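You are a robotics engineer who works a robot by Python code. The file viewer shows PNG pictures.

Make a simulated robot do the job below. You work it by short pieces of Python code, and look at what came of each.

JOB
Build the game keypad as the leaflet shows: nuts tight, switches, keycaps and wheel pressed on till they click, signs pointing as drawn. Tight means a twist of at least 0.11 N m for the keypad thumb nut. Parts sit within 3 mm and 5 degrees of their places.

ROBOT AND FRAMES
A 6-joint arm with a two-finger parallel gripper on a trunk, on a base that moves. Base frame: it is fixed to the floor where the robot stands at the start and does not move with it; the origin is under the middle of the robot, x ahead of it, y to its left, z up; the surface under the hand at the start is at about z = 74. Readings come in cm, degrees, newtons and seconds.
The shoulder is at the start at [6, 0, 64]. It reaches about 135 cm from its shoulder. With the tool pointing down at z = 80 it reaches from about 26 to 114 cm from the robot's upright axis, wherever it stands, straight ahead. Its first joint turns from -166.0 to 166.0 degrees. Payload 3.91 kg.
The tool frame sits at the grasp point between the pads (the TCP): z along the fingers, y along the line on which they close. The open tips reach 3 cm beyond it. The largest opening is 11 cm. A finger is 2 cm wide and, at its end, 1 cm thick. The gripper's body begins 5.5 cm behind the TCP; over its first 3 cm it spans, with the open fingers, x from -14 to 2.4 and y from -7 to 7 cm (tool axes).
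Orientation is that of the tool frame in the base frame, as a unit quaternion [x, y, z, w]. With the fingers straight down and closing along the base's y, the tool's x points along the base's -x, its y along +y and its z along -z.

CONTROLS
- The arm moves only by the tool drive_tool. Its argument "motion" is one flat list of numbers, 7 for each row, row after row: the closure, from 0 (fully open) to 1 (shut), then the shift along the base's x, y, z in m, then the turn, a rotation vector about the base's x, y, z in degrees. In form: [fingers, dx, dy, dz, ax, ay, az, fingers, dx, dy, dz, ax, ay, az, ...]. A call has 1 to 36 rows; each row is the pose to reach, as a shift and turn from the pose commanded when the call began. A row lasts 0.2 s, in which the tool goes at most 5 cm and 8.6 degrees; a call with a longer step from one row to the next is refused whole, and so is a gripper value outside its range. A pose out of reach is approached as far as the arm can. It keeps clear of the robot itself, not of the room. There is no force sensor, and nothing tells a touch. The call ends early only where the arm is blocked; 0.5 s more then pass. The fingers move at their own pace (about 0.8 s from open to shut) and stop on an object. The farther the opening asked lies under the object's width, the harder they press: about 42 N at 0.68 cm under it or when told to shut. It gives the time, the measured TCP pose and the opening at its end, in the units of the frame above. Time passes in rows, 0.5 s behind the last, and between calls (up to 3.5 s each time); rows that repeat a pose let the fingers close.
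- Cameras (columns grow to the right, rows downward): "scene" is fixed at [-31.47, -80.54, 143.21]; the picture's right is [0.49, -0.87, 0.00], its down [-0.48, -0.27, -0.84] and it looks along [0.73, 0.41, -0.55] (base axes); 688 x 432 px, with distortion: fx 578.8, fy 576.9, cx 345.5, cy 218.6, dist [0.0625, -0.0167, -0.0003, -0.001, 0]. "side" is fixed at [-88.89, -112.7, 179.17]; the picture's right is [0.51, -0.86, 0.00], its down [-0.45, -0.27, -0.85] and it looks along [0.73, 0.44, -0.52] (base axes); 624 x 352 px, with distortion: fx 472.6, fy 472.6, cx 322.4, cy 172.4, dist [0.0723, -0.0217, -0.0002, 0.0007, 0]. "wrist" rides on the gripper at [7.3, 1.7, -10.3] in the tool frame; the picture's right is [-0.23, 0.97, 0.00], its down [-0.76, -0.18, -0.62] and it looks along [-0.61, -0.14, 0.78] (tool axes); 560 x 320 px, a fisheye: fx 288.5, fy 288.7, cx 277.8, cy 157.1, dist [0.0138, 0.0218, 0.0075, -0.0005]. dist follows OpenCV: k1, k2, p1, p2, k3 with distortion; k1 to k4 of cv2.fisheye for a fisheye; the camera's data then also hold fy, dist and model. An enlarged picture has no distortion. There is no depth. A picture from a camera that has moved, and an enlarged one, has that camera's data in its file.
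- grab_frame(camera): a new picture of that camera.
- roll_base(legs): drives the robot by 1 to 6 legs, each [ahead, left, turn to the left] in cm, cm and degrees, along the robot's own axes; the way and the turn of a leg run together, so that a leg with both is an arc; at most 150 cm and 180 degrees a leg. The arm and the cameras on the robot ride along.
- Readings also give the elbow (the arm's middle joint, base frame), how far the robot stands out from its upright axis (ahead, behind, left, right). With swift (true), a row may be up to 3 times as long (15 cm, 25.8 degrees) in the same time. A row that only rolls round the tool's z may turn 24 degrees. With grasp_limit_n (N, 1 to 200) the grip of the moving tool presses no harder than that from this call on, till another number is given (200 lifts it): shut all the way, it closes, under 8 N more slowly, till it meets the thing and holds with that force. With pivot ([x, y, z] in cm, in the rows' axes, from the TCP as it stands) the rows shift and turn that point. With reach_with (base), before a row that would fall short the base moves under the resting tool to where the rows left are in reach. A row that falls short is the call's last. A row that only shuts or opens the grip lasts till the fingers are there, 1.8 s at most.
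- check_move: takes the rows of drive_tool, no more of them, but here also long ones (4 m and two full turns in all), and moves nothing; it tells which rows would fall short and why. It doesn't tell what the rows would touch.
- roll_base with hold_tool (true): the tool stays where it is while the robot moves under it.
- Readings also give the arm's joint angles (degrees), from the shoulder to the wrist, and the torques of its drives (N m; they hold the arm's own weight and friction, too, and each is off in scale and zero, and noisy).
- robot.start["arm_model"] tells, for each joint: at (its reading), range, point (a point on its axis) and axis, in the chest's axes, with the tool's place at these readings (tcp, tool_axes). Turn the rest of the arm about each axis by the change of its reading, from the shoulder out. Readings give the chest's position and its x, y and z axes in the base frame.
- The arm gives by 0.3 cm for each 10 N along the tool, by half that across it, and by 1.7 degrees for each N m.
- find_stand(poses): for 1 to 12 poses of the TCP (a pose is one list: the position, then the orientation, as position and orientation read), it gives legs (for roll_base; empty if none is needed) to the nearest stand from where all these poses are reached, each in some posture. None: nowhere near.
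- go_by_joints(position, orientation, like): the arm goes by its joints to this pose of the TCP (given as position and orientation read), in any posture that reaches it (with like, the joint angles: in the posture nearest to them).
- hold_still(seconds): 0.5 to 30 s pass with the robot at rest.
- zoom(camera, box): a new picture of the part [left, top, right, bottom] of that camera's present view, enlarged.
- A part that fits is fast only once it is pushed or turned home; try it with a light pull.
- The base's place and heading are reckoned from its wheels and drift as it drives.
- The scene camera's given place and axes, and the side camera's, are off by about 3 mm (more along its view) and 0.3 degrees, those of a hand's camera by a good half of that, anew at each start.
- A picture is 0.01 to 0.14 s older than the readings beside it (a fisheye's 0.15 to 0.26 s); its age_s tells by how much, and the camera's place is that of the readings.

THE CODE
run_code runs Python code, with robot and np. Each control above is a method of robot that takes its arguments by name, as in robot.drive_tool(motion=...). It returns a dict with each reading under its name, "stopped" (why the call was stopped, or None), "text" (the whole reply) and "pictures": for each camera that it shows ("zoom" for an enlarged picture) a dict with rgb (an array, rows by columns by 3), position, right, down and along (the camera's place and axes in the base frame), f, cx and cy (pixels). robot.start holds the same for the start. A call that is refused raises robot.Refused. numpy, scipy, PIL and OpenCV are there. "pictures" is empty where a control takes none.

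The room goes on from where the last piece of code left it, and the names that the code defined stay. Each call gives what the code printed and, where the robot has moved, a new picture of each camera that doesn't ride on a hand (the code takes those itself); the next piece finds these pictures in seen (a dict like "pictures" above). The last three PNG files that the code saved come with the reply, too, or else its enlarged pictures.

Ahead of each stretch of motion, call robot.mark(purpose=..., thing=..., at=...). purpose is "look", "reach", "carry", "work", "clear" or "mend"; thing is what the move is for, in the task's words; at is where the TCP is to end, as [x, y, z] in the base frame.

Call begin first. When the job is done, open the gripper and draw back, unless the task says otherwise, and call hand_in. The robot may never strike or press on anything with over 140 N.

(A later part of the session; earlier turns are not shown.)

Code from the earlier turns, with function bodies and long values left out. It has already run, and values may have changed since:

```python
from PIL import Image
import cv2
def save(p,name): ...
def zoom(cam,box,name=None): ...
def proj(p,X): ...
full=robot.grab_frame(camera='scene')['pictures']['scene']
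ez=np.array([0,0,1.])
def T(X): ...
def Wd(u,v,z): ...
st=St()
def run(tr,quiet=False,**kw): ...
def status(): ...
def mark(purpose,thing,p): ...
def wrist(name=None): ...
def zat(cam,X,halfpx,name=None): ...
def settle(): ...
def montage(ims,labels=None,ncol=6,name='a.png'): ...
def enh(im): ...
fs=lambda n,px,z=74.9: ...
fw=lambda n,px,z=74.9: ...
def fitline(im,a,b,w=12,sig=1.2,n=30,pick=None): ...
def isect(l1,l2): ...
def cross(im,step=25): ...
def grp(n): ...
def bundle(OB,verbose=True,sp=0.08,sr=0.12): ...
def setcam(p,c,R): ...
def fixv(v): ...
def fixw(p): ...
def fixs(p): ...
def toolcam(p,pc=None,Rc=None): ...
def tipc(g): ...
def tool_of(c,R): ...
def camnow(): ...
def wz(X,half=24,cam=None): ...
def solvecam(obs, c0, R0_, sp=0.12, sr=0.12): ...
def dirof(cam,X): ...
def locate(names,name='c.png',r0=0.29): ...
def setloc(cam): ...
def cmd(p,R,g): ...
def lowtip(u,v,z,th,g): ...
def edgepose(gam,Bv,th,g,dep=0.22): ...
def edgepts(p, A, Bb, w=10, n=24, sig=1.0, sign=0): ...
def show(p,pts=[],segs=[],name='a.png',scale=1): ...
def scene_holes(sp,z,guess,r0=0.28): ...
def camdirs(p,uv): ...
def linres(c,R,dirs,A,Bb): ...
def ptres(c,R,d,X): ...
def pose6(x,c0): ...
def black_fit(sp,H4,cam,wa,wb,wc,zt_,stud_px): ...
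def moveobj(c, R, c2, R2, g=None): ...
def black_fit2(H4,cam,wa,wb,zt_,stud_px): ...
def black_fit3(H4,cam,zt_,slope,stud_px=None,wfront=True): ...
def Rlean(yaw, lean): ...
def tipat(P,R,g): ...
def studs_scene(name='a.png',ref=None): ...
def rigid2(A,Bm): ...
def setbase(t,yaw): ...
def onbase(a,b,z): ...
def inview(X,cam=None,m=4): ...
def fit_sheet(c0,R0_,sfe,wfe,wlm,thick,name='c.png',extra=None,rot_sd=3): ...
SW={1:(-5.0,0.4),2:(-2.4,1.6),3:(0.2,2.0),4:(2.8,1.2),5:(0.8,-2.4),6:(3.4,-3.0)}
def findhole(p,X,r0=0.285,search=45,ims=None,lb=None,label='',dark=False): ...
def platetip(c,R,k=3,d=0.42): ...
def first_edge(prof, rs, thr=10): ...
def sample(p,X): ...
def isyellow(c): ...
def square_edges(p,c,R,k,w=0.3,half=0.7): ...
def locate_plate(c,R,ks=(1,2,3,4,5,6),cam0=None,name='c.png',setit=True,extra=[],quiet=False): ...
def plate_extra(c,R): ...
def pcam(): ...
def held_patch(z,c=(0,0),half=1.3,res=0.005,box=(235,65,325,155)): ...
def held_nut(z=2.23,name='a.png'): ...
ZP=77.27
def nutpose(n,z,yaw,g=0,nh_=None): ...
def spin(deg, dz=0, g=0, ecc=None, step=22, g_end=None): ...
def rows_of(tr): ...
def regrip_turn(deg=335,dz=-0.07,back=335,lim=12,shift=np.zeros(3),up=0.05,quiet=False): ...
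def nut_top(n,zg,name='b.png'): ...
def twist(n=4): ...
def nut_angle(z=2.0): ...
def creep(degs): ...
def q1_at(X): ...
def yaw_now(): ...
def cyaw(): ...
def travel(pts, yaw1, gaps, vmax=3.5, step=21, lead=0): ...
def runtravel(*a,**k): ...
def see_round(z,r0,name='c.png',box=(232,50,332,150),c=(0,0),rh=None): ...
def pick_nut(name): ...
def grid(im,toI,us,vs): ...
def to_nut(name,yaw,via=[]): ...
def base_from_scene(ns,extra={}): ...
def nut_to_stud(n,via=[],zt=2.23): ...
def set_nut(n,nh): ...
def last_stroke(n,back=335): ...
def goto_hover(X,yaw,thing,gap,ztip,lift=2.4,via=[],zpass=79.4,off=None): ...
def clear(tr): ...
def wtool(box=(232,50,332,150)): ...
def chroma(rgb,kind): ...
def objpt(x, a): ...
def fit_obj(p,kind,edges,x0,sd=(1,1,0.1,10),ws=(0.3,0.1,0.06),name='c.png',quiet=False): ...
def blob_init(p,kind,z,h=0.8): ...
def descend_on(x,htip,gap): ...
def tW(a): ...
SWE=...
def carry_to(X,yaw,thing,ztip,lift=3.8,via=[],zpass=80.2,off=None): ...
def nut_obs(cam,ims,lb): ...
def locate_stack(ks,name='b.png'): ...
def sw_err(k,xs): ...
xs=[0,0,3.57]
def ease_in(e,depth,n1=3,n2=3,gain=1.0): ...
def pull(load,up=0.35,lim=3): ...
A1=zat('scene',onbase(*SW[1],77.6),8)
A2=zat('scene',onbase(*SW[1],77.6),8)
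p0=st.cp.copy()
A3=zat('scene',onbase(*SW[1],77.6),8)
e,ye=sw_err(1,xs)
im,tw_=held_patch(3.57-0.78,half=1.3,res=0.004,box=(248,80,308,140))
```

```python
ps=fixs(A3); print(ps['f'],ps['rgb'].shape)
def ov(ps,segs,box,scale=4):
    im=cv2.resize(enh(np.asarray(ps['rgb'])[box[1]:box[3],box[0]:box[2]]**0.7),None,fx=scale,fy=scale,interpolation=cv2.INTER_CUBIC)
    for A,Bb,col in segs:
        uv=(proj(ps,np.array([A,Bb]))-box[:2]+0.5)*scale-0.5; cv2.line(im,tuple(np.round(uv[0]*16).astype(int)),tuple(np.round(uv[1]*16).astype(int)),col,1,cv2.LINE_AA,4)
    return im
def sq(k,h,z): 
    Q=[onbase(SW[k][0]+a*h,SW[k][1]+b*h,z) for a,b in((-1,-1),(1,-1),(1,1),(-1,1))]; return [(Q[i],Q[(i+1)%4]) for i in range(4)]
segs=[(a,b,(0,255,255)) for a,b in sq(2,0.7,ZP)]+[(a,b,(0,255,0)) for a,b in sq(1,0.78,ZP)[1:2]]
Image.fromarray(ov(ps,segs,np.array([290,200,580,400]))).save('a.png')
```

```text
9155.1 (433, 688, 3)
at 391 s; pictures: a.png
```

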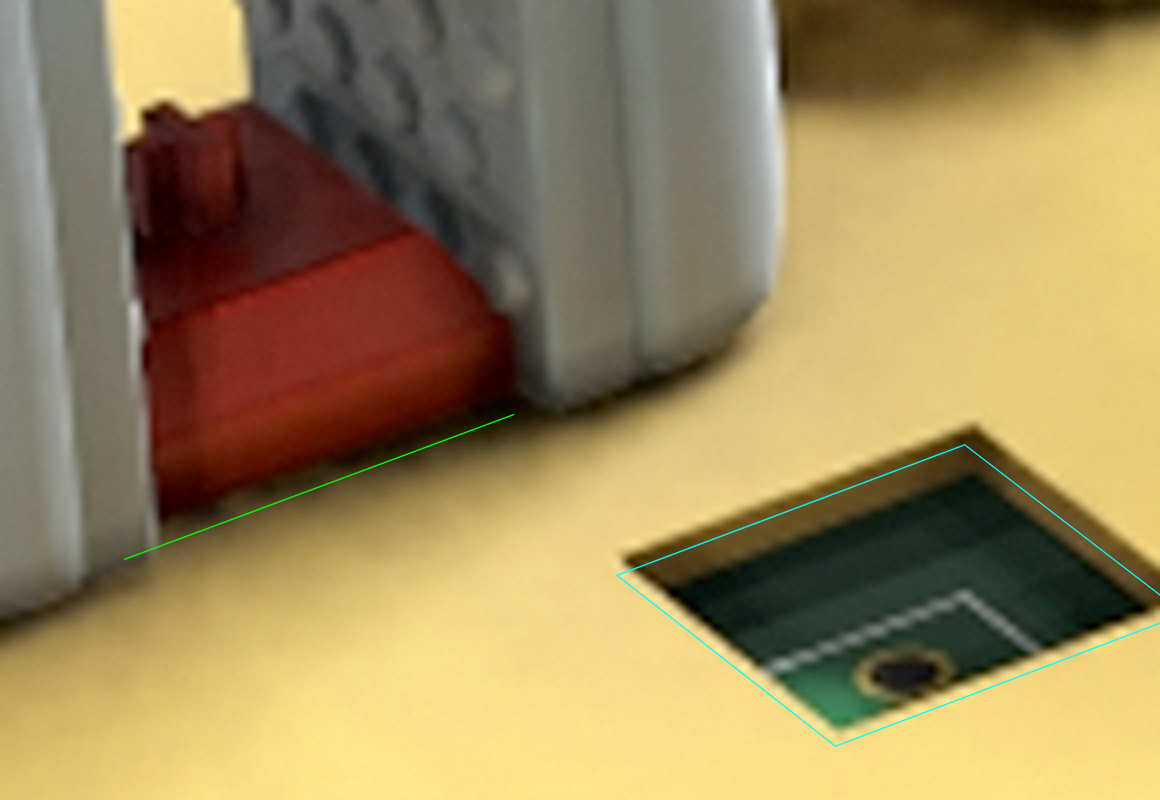

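```python
p0=st.cp-0.33*ez
run([(st.cp-0.17*ez,st.cR,0),(p0,st.cR,0),(p0,st.cR,2.1)],quiet=True)
run([(p0+0.1*ez,st.cR,2.1),(p0+0.2*ez,st.cR,2.1)],quiet=True); settle(); status()
locate_stack([]); e,ye=sw_err(1,xs)
A1=zat('scene',onbase(*SW[1],77.6),8); ps=fixs(A1)
Image.fromarray(ov(ps,segs,np.array([290,200,580,400]))).save('a.png')
```

```text
t 393.3 tcp [-4.687  0.488 80.46 ] err [-0.093 -0.214  0.164] rot err [-0.15  -0.052  0.226] gap 2.11 q [  1.5  13.4 101.9   0.   64.2 110.9] tq [  1.26 -31.96 -13.08   0.16  -0.2    0.06]
nuts 2 [0.019 0.016] edges [] corr [0.015 0.145 0.098 0.024 0.055 0.083]
actual tcp [-4.582  0.513 80.568] off uvz [ 0.012 -0.189  0.272] rot off uvz [ 0.109 -0.134  0.259]
switch bottom vs hole [ 0.068 -0.044 -0.272] rot [0.225 0.112 0.146]
at 393 s; pictures: scene, side, b.png, a.png
```

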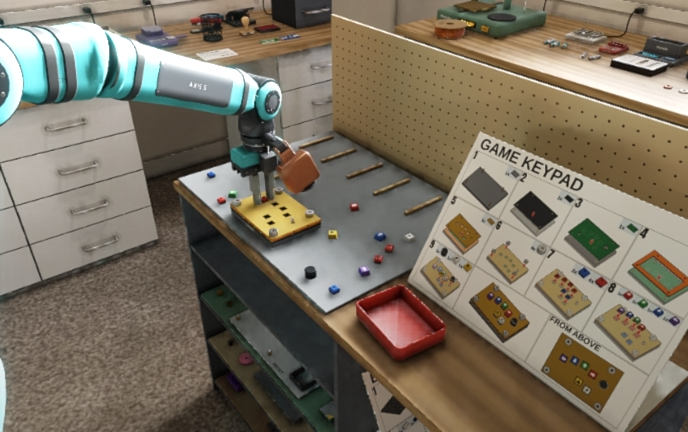

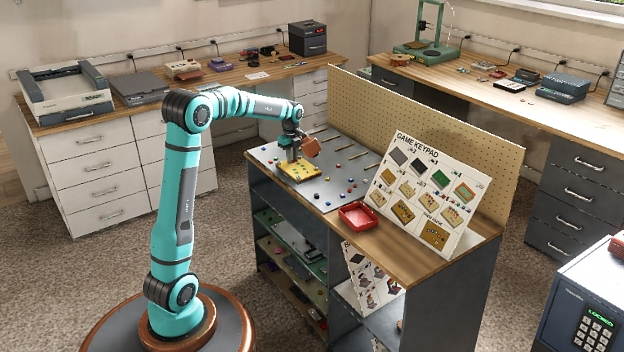

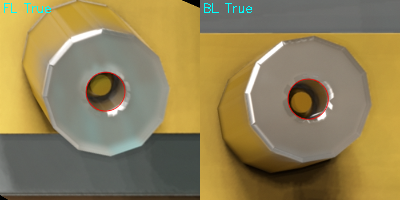

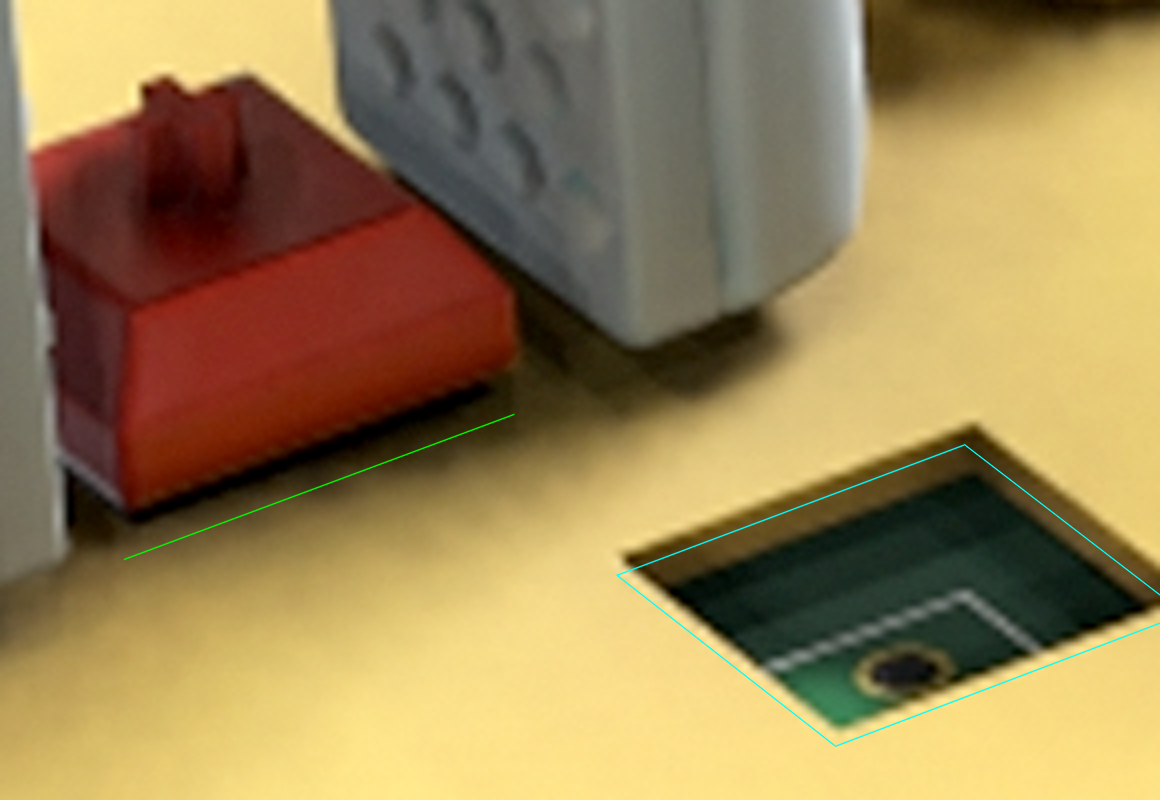

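```python
import inspect
a=zoom('scene',[525,325,645,415],'lf_above.png')
b=zat('scene',onbase(*SW[1],ZP+0.5),30,'s1_scene.png')
c=wrist('w.png')
print(st.r['text'])
```

```text
clock: 393.3
position: [54.87, -11.77, 80.46]
orientation: [0.831, 0.556, 0.002, 0.001]
finger_gap: 2.11
joint angles: [1.5, 13.4, 0.0, 101.9, 0.0, 64.2, 110.9]
joint torques: [1.26, -31.96, 1.08, -13.08, 0.16, -0.2, 0.06]
elbow: [3.19, -10.26, 120.55]
robot x, y, heading: [-21.32, -10.14, -0.0]
stands out: [82.9, 30.5, 30.5, 30.5]
chest position: [-15.32, -9.84, 63.9]
chest axes: [[1.0, -0.0009, -0.0041], [0.0009, 1.0, 0.0001], [0.0041, -0.0001, 1.0]]
at 393 s; pictures: lf_above.png, s1_scene.png, w.png
```

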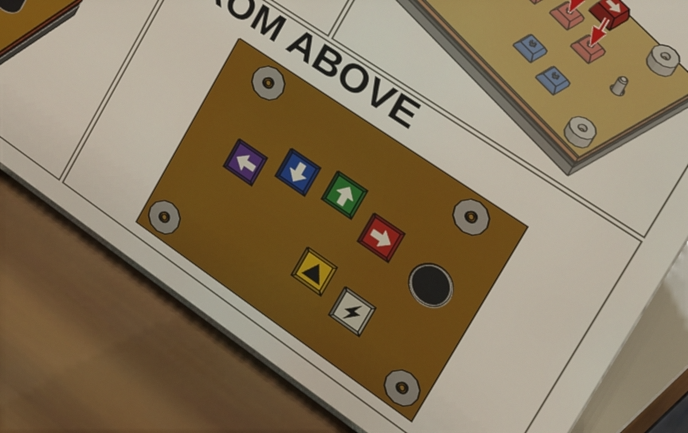

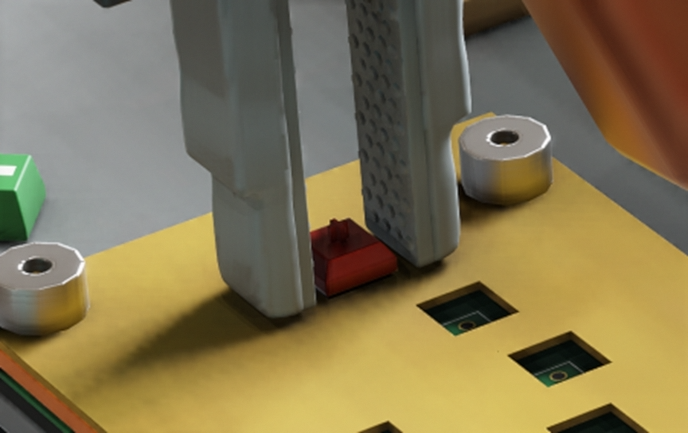

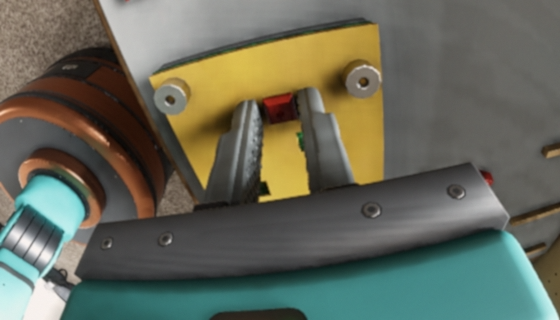

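```python
save(full,'full.png')
print(robot.start.keys())
```

```text
dict_keys(['stopped', 'text', 'clock', 'position', 'orientation', 'finger_gap', 'joint angles', 'joint torques', 'elbow', 'robot x, y, heading', 'stands out', 'chest position', 'chest axes', 'pictures', 'arm_model'])
at 393 s; pictures: full.png
```

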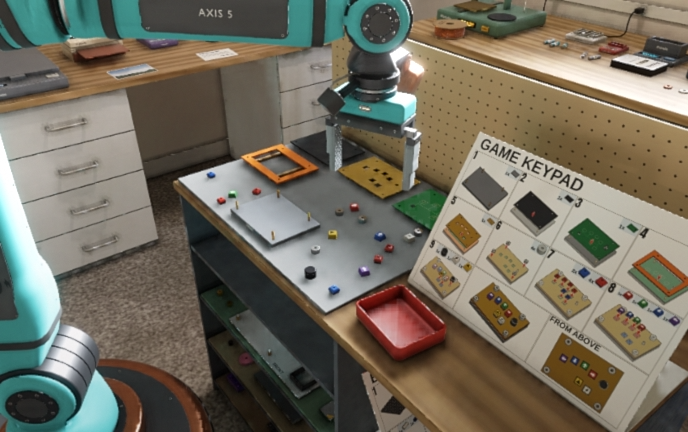

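```python
status()
mark('work','red switch S1',st.p-0.1*ez)
p0=st.cp.copy()
run([(p0+0.05*ez,st.cR,2.1),(p0+0.10*ez,st.cR,2.1),(p0+0.10*ez,st.cR,0),(p0+0.10*ez,st.cR,0)],grasp_limit_n=30,quiet=True); settle(); status()
ps=fixs(zat('scene',onbase(*SW[1],ZP+0.5),22,'s1_scene.png'))
p=wtool(); save(p,'c.png')
```

```text
t 393.3 tcp [-4.687  0.488 80.46 ] err [-0.093 -0.214  0.164] rot err [-0.15  -0.052  0.226] gap 2.11 q [  1.5  13.4 101.9   0.   64.2 110.9] tq [  1.26 -31.96 -13.08   0.16  -0.2    0.06]
t 394.8 tcp [-4.748  0.452 80.66 ] err [-0.154 -0.25   0.264] rot err [-0.15  -0.052  0.226] gap 1.47 q [  1.5  13.4 101.8   0.1  64.4 110.8] tq [  1.44 -31.77 -13.23  -0.01   0.08   0.04]
at 395 s; pictures: scene, side, s1_scene.png, c.png
```

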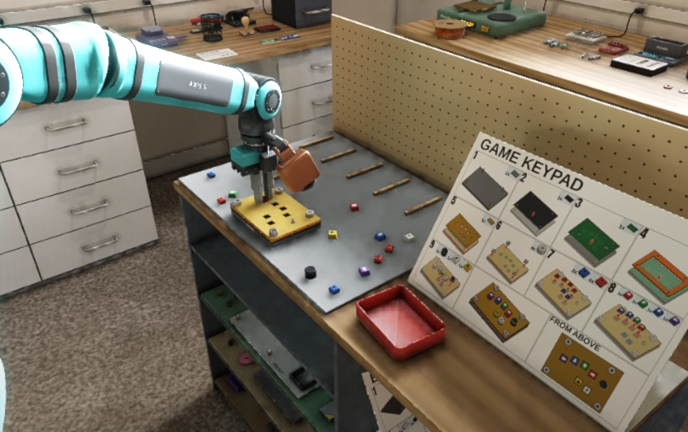

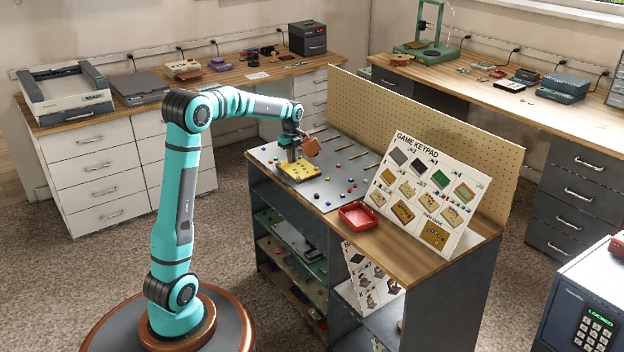

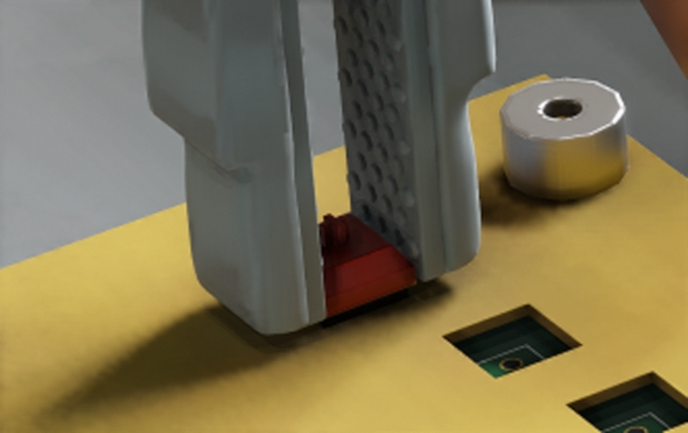

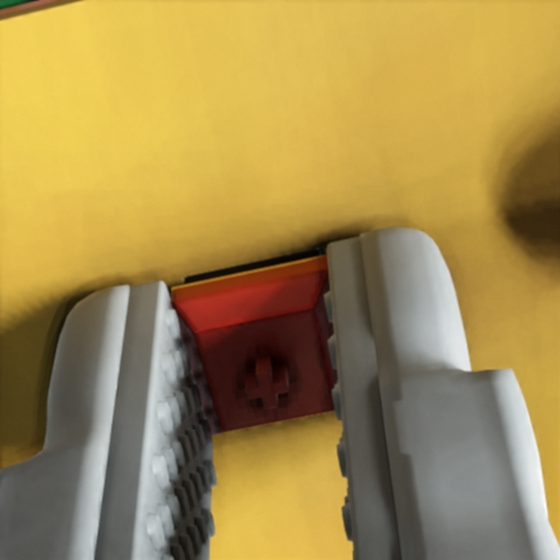

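```python
p=wtool()
x=fit_obj(p,'red',SWE,[0,0,3.6,0],sd=(0.3,0.1,0.2,3),ws=(0.15,0.08,0.05),name='c.png')
cam=locate_stack([2,3,4,5,6]); print(T(st.ap),T(st.p))
ps=fixs(zat('scene',onbase(*SW[1],ZP+0.5),22))
segs=[(A,B_,(0,255,255)) for A,B_ in sq(1,0.7,ZP+0.05)]+[(A,B_,(0,255,0)) for A,B_ in sq(2,0.7,ZP+0.05)]+[(A,B_,(255,255,255)) for A,B_ in sq(1,0.78,ZP+0.35)]
Image.fromarray(ov(ps,segs,np.array([250,180,600,400]),3)).save('a.png')
```

```text
obj [-0.071 -0.127  3.821  1.428] edge med [-0.    -0.002 -0.065  0.015] mad [0.004 0.003 0.065 0.022]
nuts 2 [0.013 0.018] edges [((5, 1, 1), 0.007)] corr [ 0.031 -0.074  0.085 -0.028  0.051  0.026]
actual tcp [-4.647  0.536 80.73 ] off uvz [-0.053 -0.165  0.334] rot off uvz [ 0.077 -0.249  0.298]
[-4.647  0.536 80.73 ] [-4.748  0.452 80.66 ]
at 395 s; pictures: c.png, b.png, a.png
```

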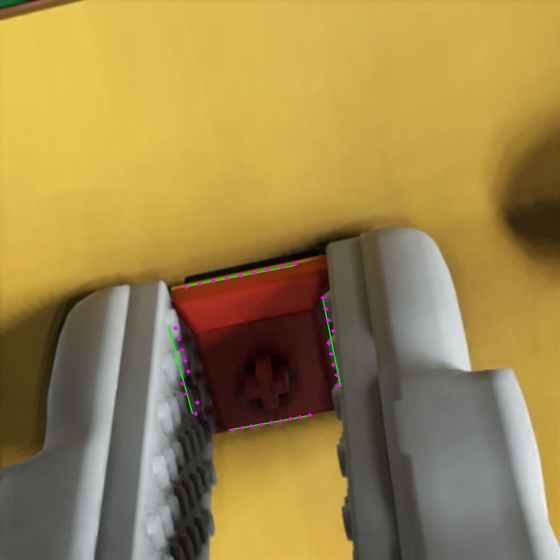

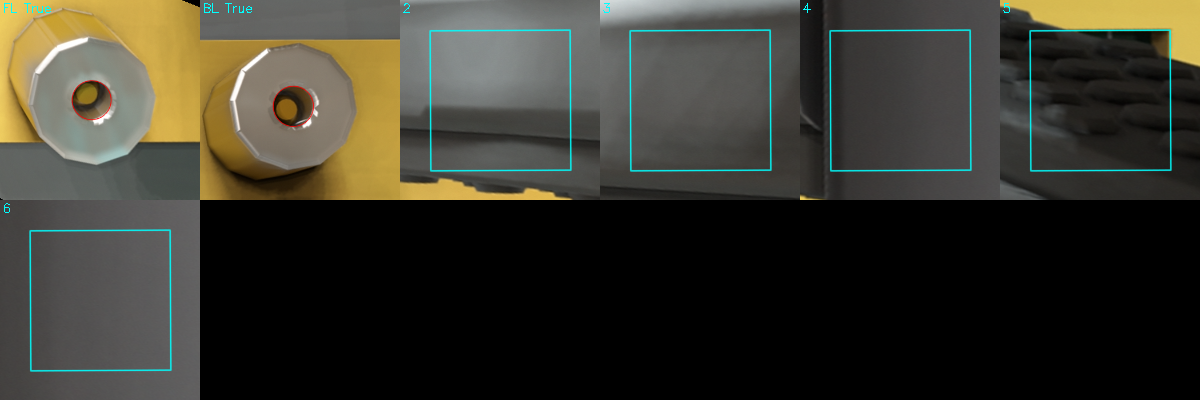

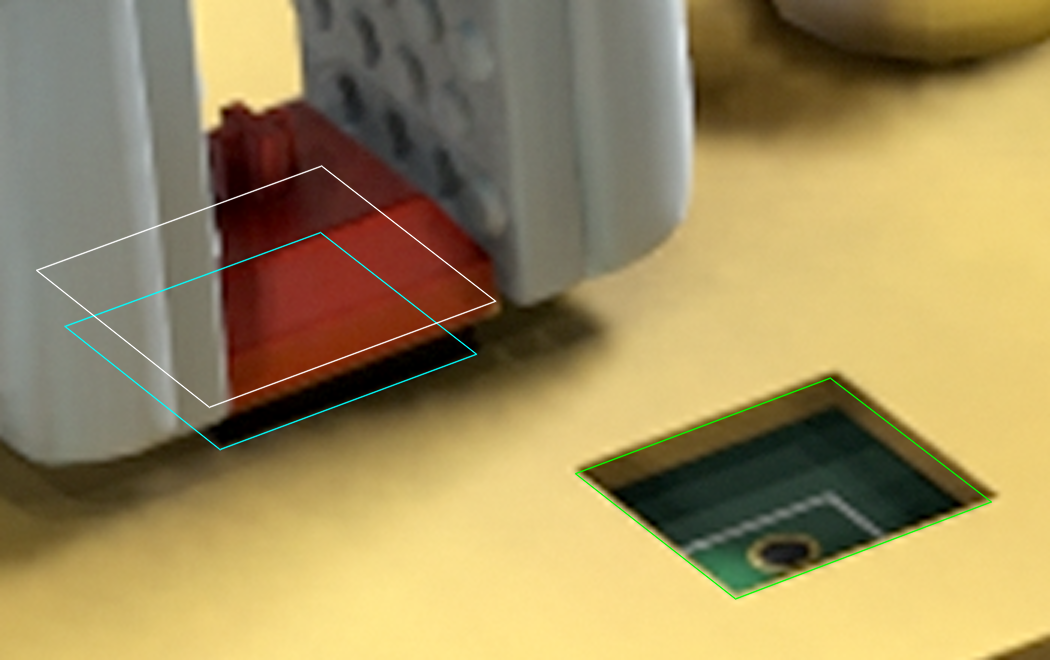

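```python
p0=st.cp.copy()
run([(p0-d*ez,st.cR,0) for d in (0.15,0.3,0.45,0.6)],grasp_limit_n=42); 
settle(); status()
def shot(k,name='a.png',box=(250,180,600,400)):
    ps=fixs(zat('scene',onbase(*SW[k],ZP+0.5),22))
    segs=[(A,B_,(0,255,255)) for A,B_ in sq(k,0.78,ZP+0.07)]
    Image.fromarray(ov(ps,segs,np.array(box),3)).save(name)
shot(1); save(wtool(),'c.png')
```

```text
t 395.8 tcp [-4.734  0.393 80.5  ] err [-0.14  -0.309  0.704] rot err [-0.086 -0.148  0.226] gap 1.47 q [  1.5  13.5 101.9   0.1  64.1 110.8] tq [  2.62 -28.54  -9.26  -0.1    0.08   0.  ]
t 396.3 tcp [-4.73   0.383 80.5  ] err [-0.136 -0.318  0.704] rot err [-0.086 -0.147  0.067] gap 1.47 q [  1.5  13.5 101.9   0.1  64.  110.8] tq [  2.24 -27.48  -9.51  -0.19   0.21  -0.02]
at 396 s; pictures: scene, side, a.png, c.png
```

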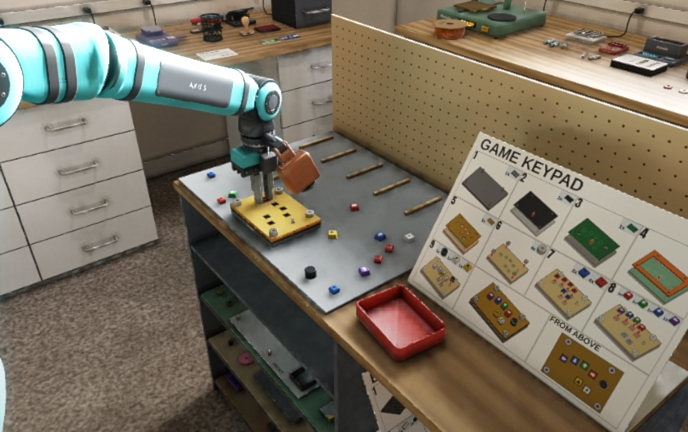

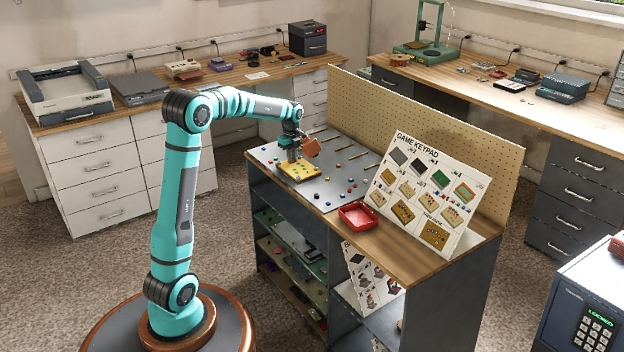

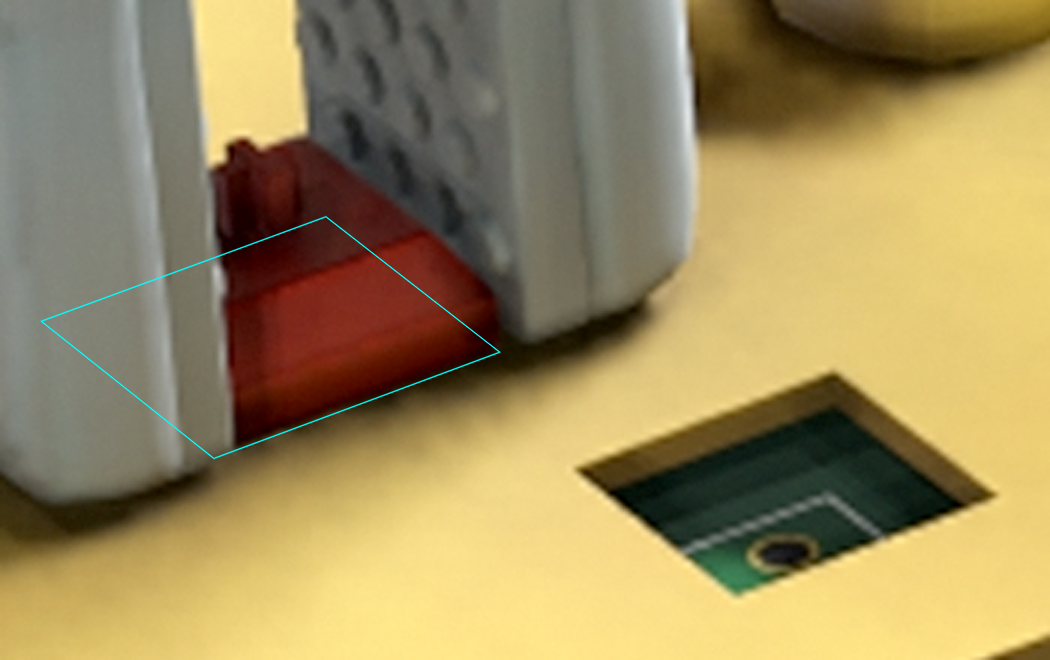

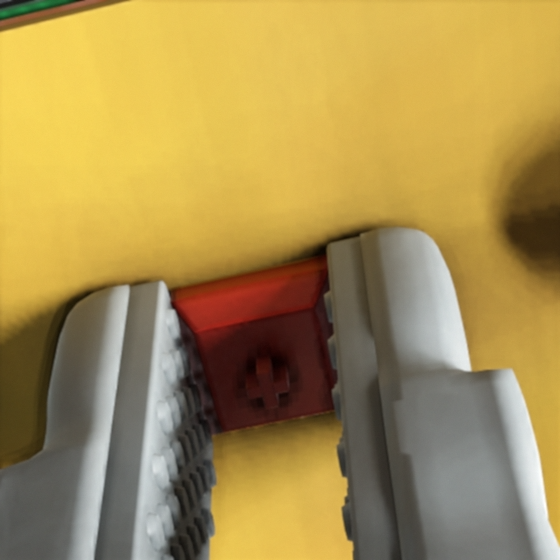

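```python
p0=st.cp.copy()
run([(p0-d*ez,st.cR,0) for d in (0.3,0.6)]); 
settle(); status()
shot(1); save(wtool(),'c.png')
```

```text
t 396.9 tcp [-4.631  0.458 80.18 ] err [-0.037 -0.244  0.984] rot err [-0.086 -0.147  0.067] gap 1.48 q [  1.5  13.7 101.9   0.1  63.9 110.8] tq [  2.   -20.42  -6.58  -0.26   0.05   0.01]
t 397.4 tcp [-4.635  0.467 80.17 ] err [-0.041 -0.235  0.974] rot err [-0.15  -0.052  0.067] gap 1.47 q [  1.5  13.7 101.8   0.1  64.1 110.9] tq [  2.6  -19.07  -5.36  -0.08  -0.29  -0.07]
at 397 s; pictures: scene, side, a.png, c.png
```

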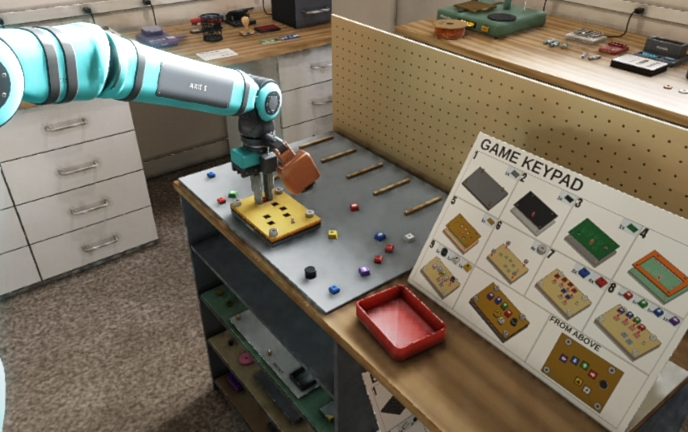

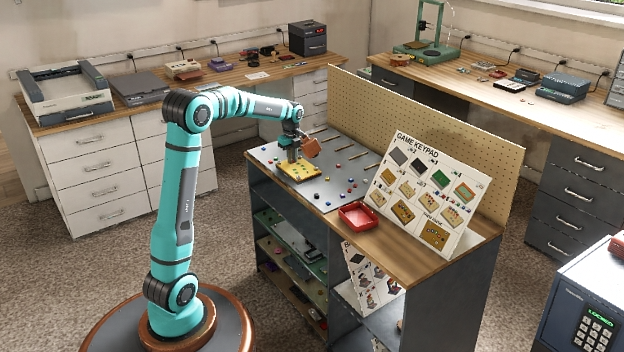

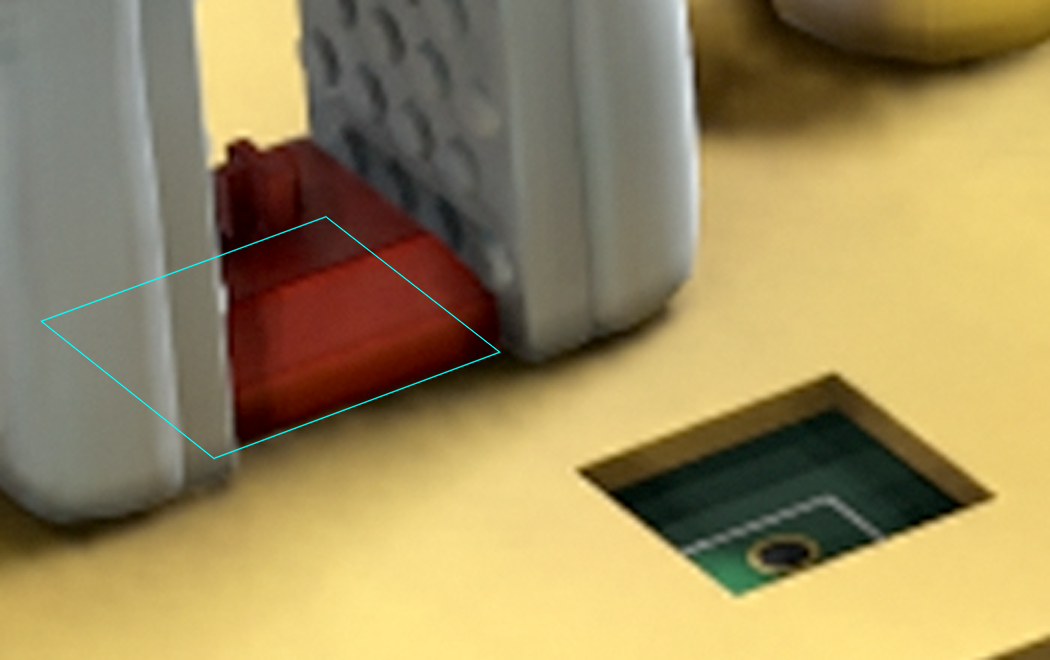

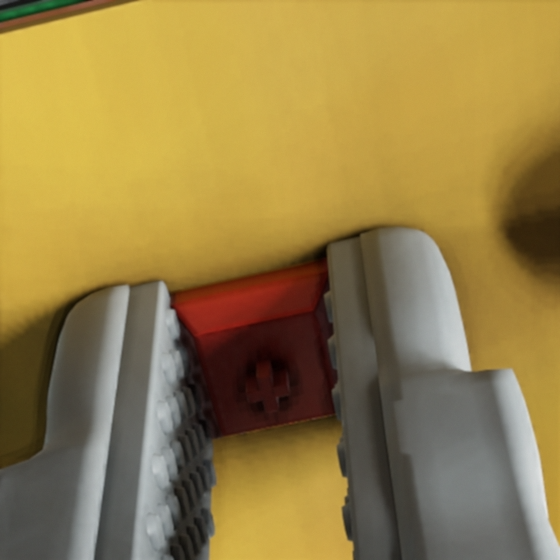

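```python
p0=st.cp.copy()
run([(p0+0.45*ez,st.cR,0),(p0+0.85*ez,st.cR,0),(p0+0.85*ez,st.cR,0)],grasp_limit_n=1.5); settle(); status()
shot(1,'b.png')
p0=st.cp.copy()
run([(p0+d*ez,st.cR,0) for d in (0.15,0.3,0.45)]); settle(); status()
shot(1); save(wtool(),'c.png')
```

```text
t 398.1 tcp [-4.648  0.472 80.17 ] err [-0.054 -0.23   0.124] rot err [-0.245  0.297  0.226] gap 1.52 q [  1.5  13.6 101.8   0.   64.3 110.9] tq [  0.57 -31.09 -11.01   0.19   0.16  -0.02]
t 398.6 tcp [-4.644  0.463 80.17 ] err [-0.05  -0.239  0.124] rot err [-0.245  0.297  0.226] gap 1.52 q [  1.4  13.6 101.9   0.   64.3 110.9] tq [  0.41 -31.96 -12.05   0.34   0.24   0.01]
t 400.1 tcp [-4.449  0.437 80.98 ] err [ 0.146 -0.265  0.484] rot err [ 0.073 -0.18   0.226] gap 1.09 q [  1.6  13.2 101.7   0.3  64.4 110.7] tq [  1.05 -29.22 -11.09   0.18  -0.16  -0.04]
t 400.9 tcp [-4.445  0.428 80.98 ] err [ 0.149 -0.274  0.484] rot err [ 0.073 -0.18   0.226] gap 1.09 q [  1.6  13.3 101.7   0.3  64.4 110.7] tq [  1.36 -29.51 -11.82   0.28  -0.07   0.02]
at 403 s; pictures: scene, side, b.png, a.png, c.png
```

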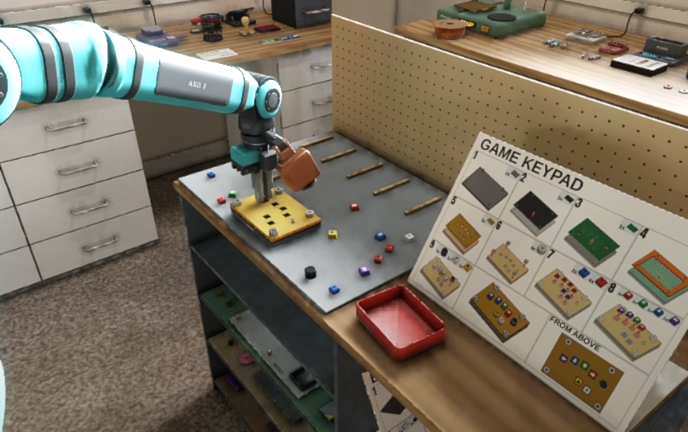

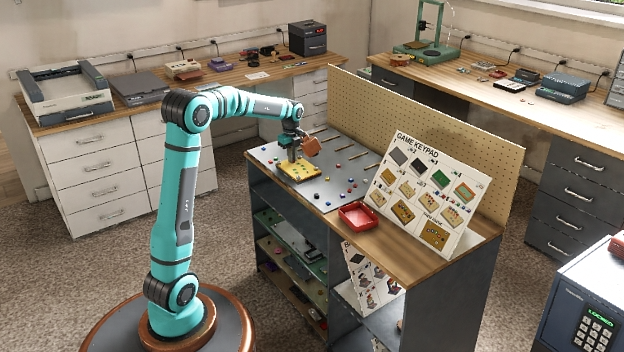

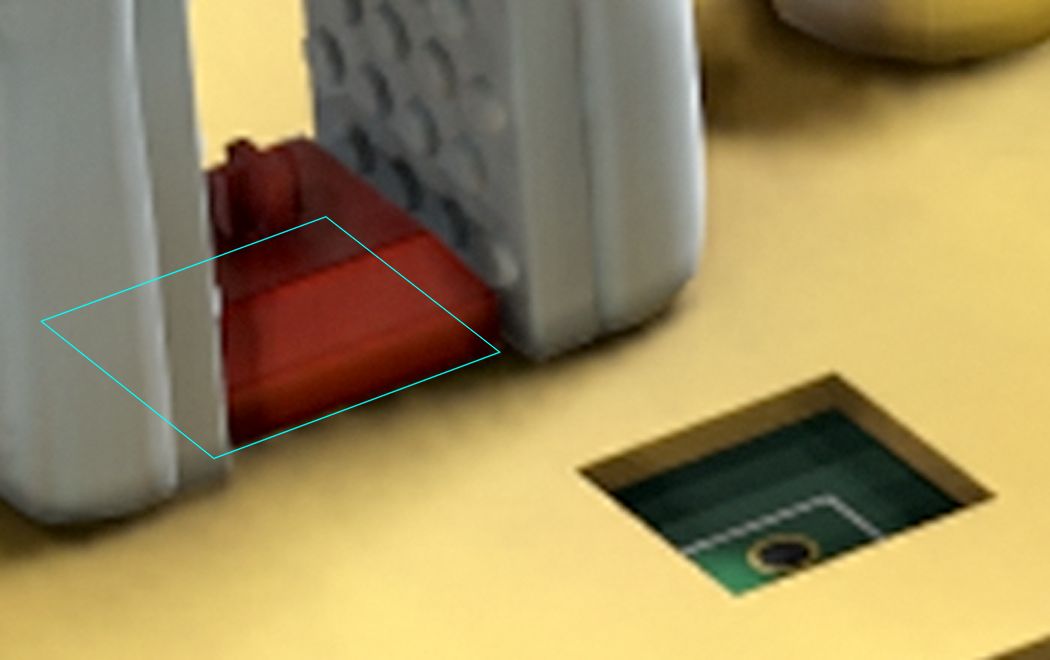

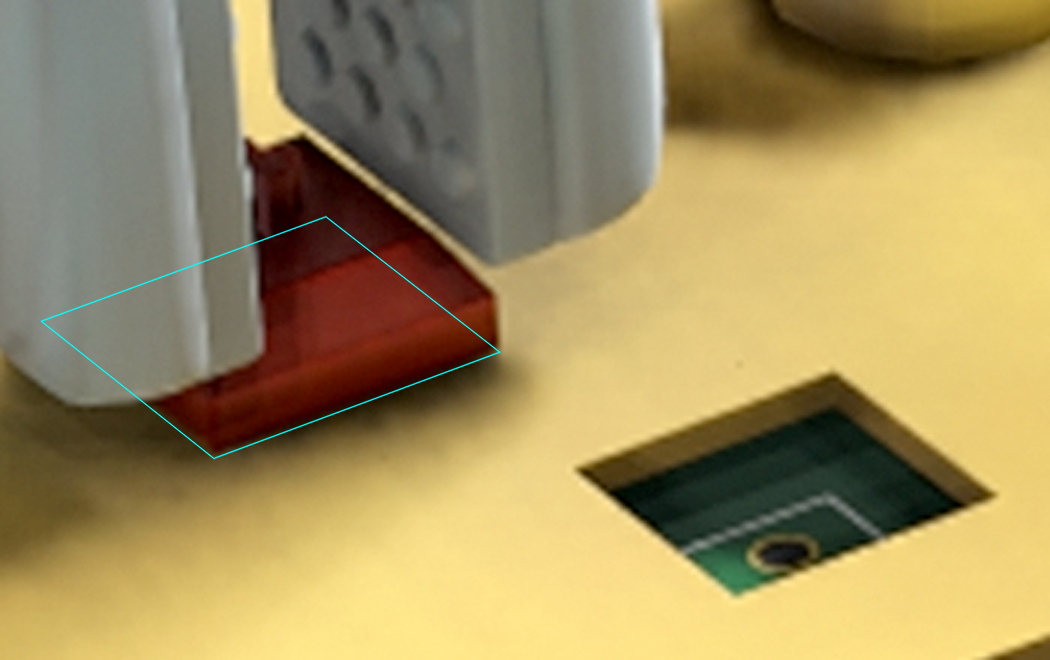

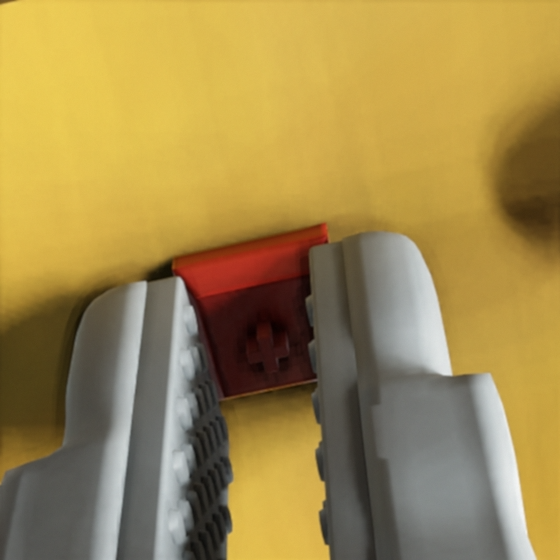

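```python
p0=st.cp.copy()
run([(p0,st.cR,1.9),(p0-0.2*ez,st.cR,1.9),(p0-0.45*ez,st.cR,1.9),(p0-0.45*ez,st.cR,1.9),(p0-0.45*ez,st.cR,0),(p0-0.45*ez,st.cR,0)],grasp_limit_n=3); settle(); status()
shot(1,'b.png')
p0=st.cp.copy()
run([(p0+d*ez,st.cR,0) for d in (0.15,0.3,0.45)]); settle(); status()
shot(1); save(wtool(),'c.png')
```

```text
t 405.3 tcp [-4.722  0.365 80.45 ] err [-0.128 -0.337  0.404] rot err [ 0.009 -0.084  0.226] gap 1.5 q [  1.5  13.4 102.    0.2  64.  110.8] tq [  1.22 -32.08 -12.08   0.23   0.1   -0.05]
t 405.9 tcp [-4.709  0.36  80.45 ] err [-0.115 -0.342  0.404] rot err [ 0.168 -0.116  0.226] gap 1.5 q [  1.5  13.4 102.    0.2  64.  110.8] tq [  0.79 -31.73 -12.17   0.08   0.07   0.02]
t 406.9 tcp [-4.587  0.302 80.78 ] err [ 0.007 -0.399  0.284] rot err [ 0.009 -0.084  0.226] gap 1.5 q [  1.5  13.3 101.8   0.1  64.4 110.8] tq [  0.85 -32.19 -13.41   0.2    0.08   0.01]
t 407.4 tcp [-4.587  0.302 80.79 ] err [ 0.007 -0.399  0.294] rot err [ 0.009 -0.084  0.226] gap 1.5 q [  1.5  13.3 101.8   0.2  64.5 110.8] tq [  1.77 -31.6  -13.12   0.27   0.02   0.  ]
at 407 s; pictures: scene, side, b.png, a.png, c.png
```

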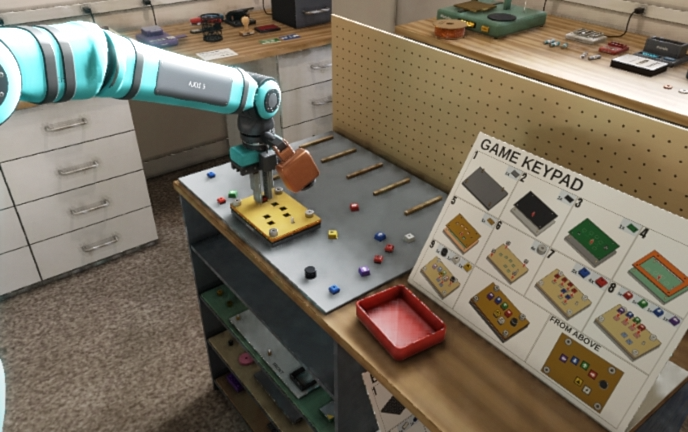

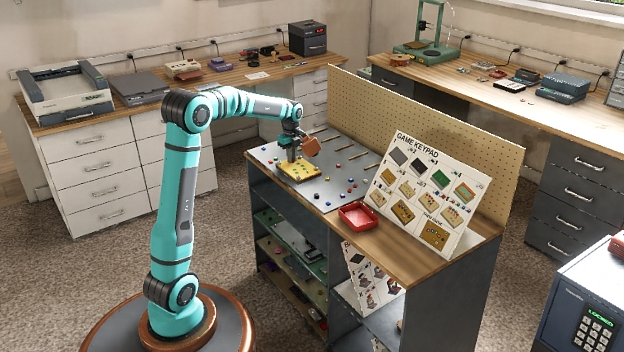

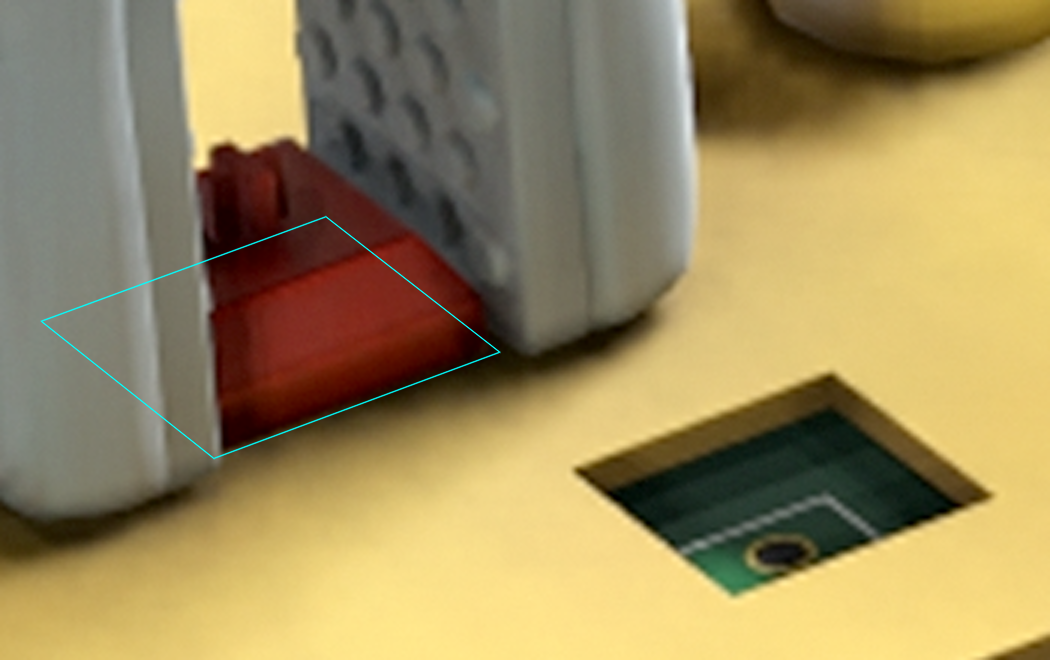

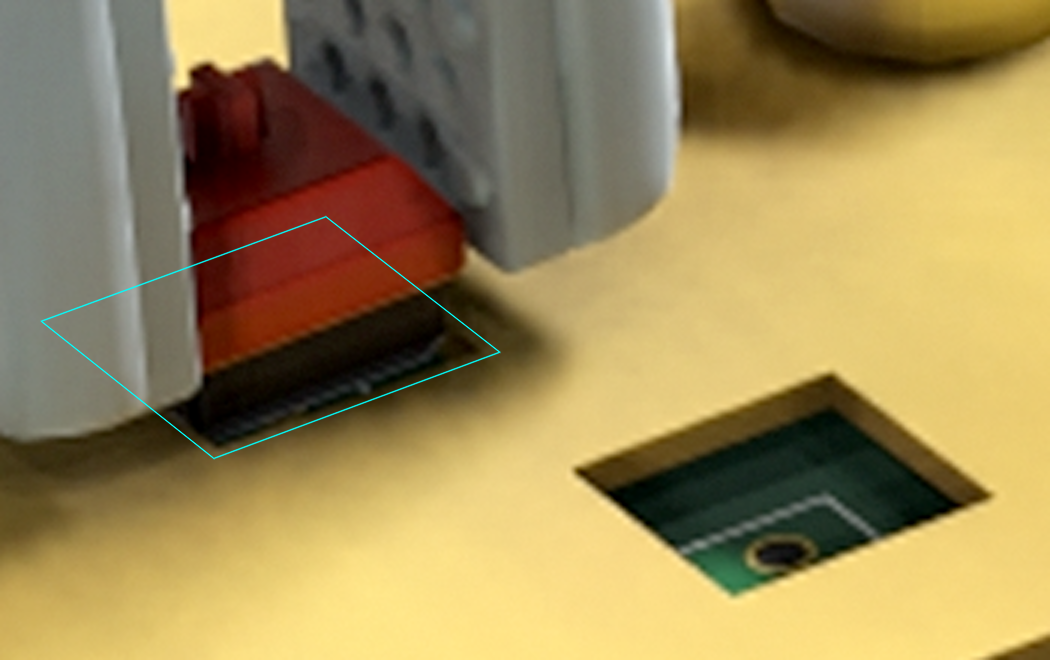

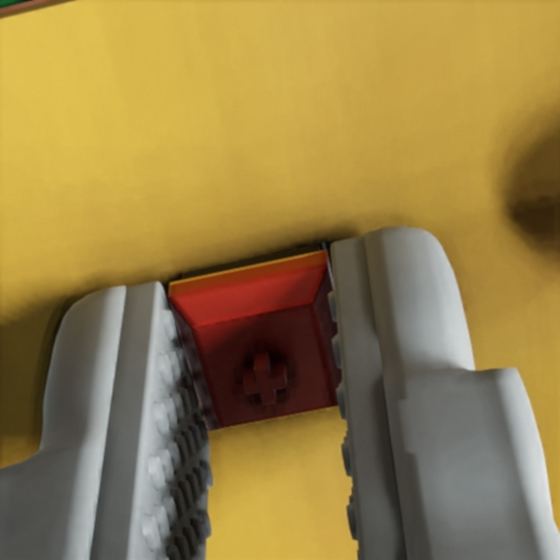

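```python
a=zoom('scene',[525,250,605,325],'lf7.png')
ps=fixs(zat('scene',onbase(*SW[1],ZP+0.4),12))
im=np.asarray(ps['rgb']).astype(float); Image.fromarray(np.clip(255*(im/255)**0.45,0,255).astype(np.uint8)).resize((1032,648),Image.BICUBIC).save('a.png')
ims=[]
for X in [Wd(23.4,11.9,75.6),Wd(24.8,7.9,75.6),Wd(26.8,-4.1,75.6),Wd(-13,-5.6,75.6)]:
    ps=zat('scene',X,14); im=np.asarray(ps['rgb']).astype(float); ims.append(np.clip(255*(im/255)**0.6,0,255).astype(np.uint8))
montage(ims,None,2,'b.png')
```

```text
at 407 s; pictures: lf7.png, a.png, b.png
```

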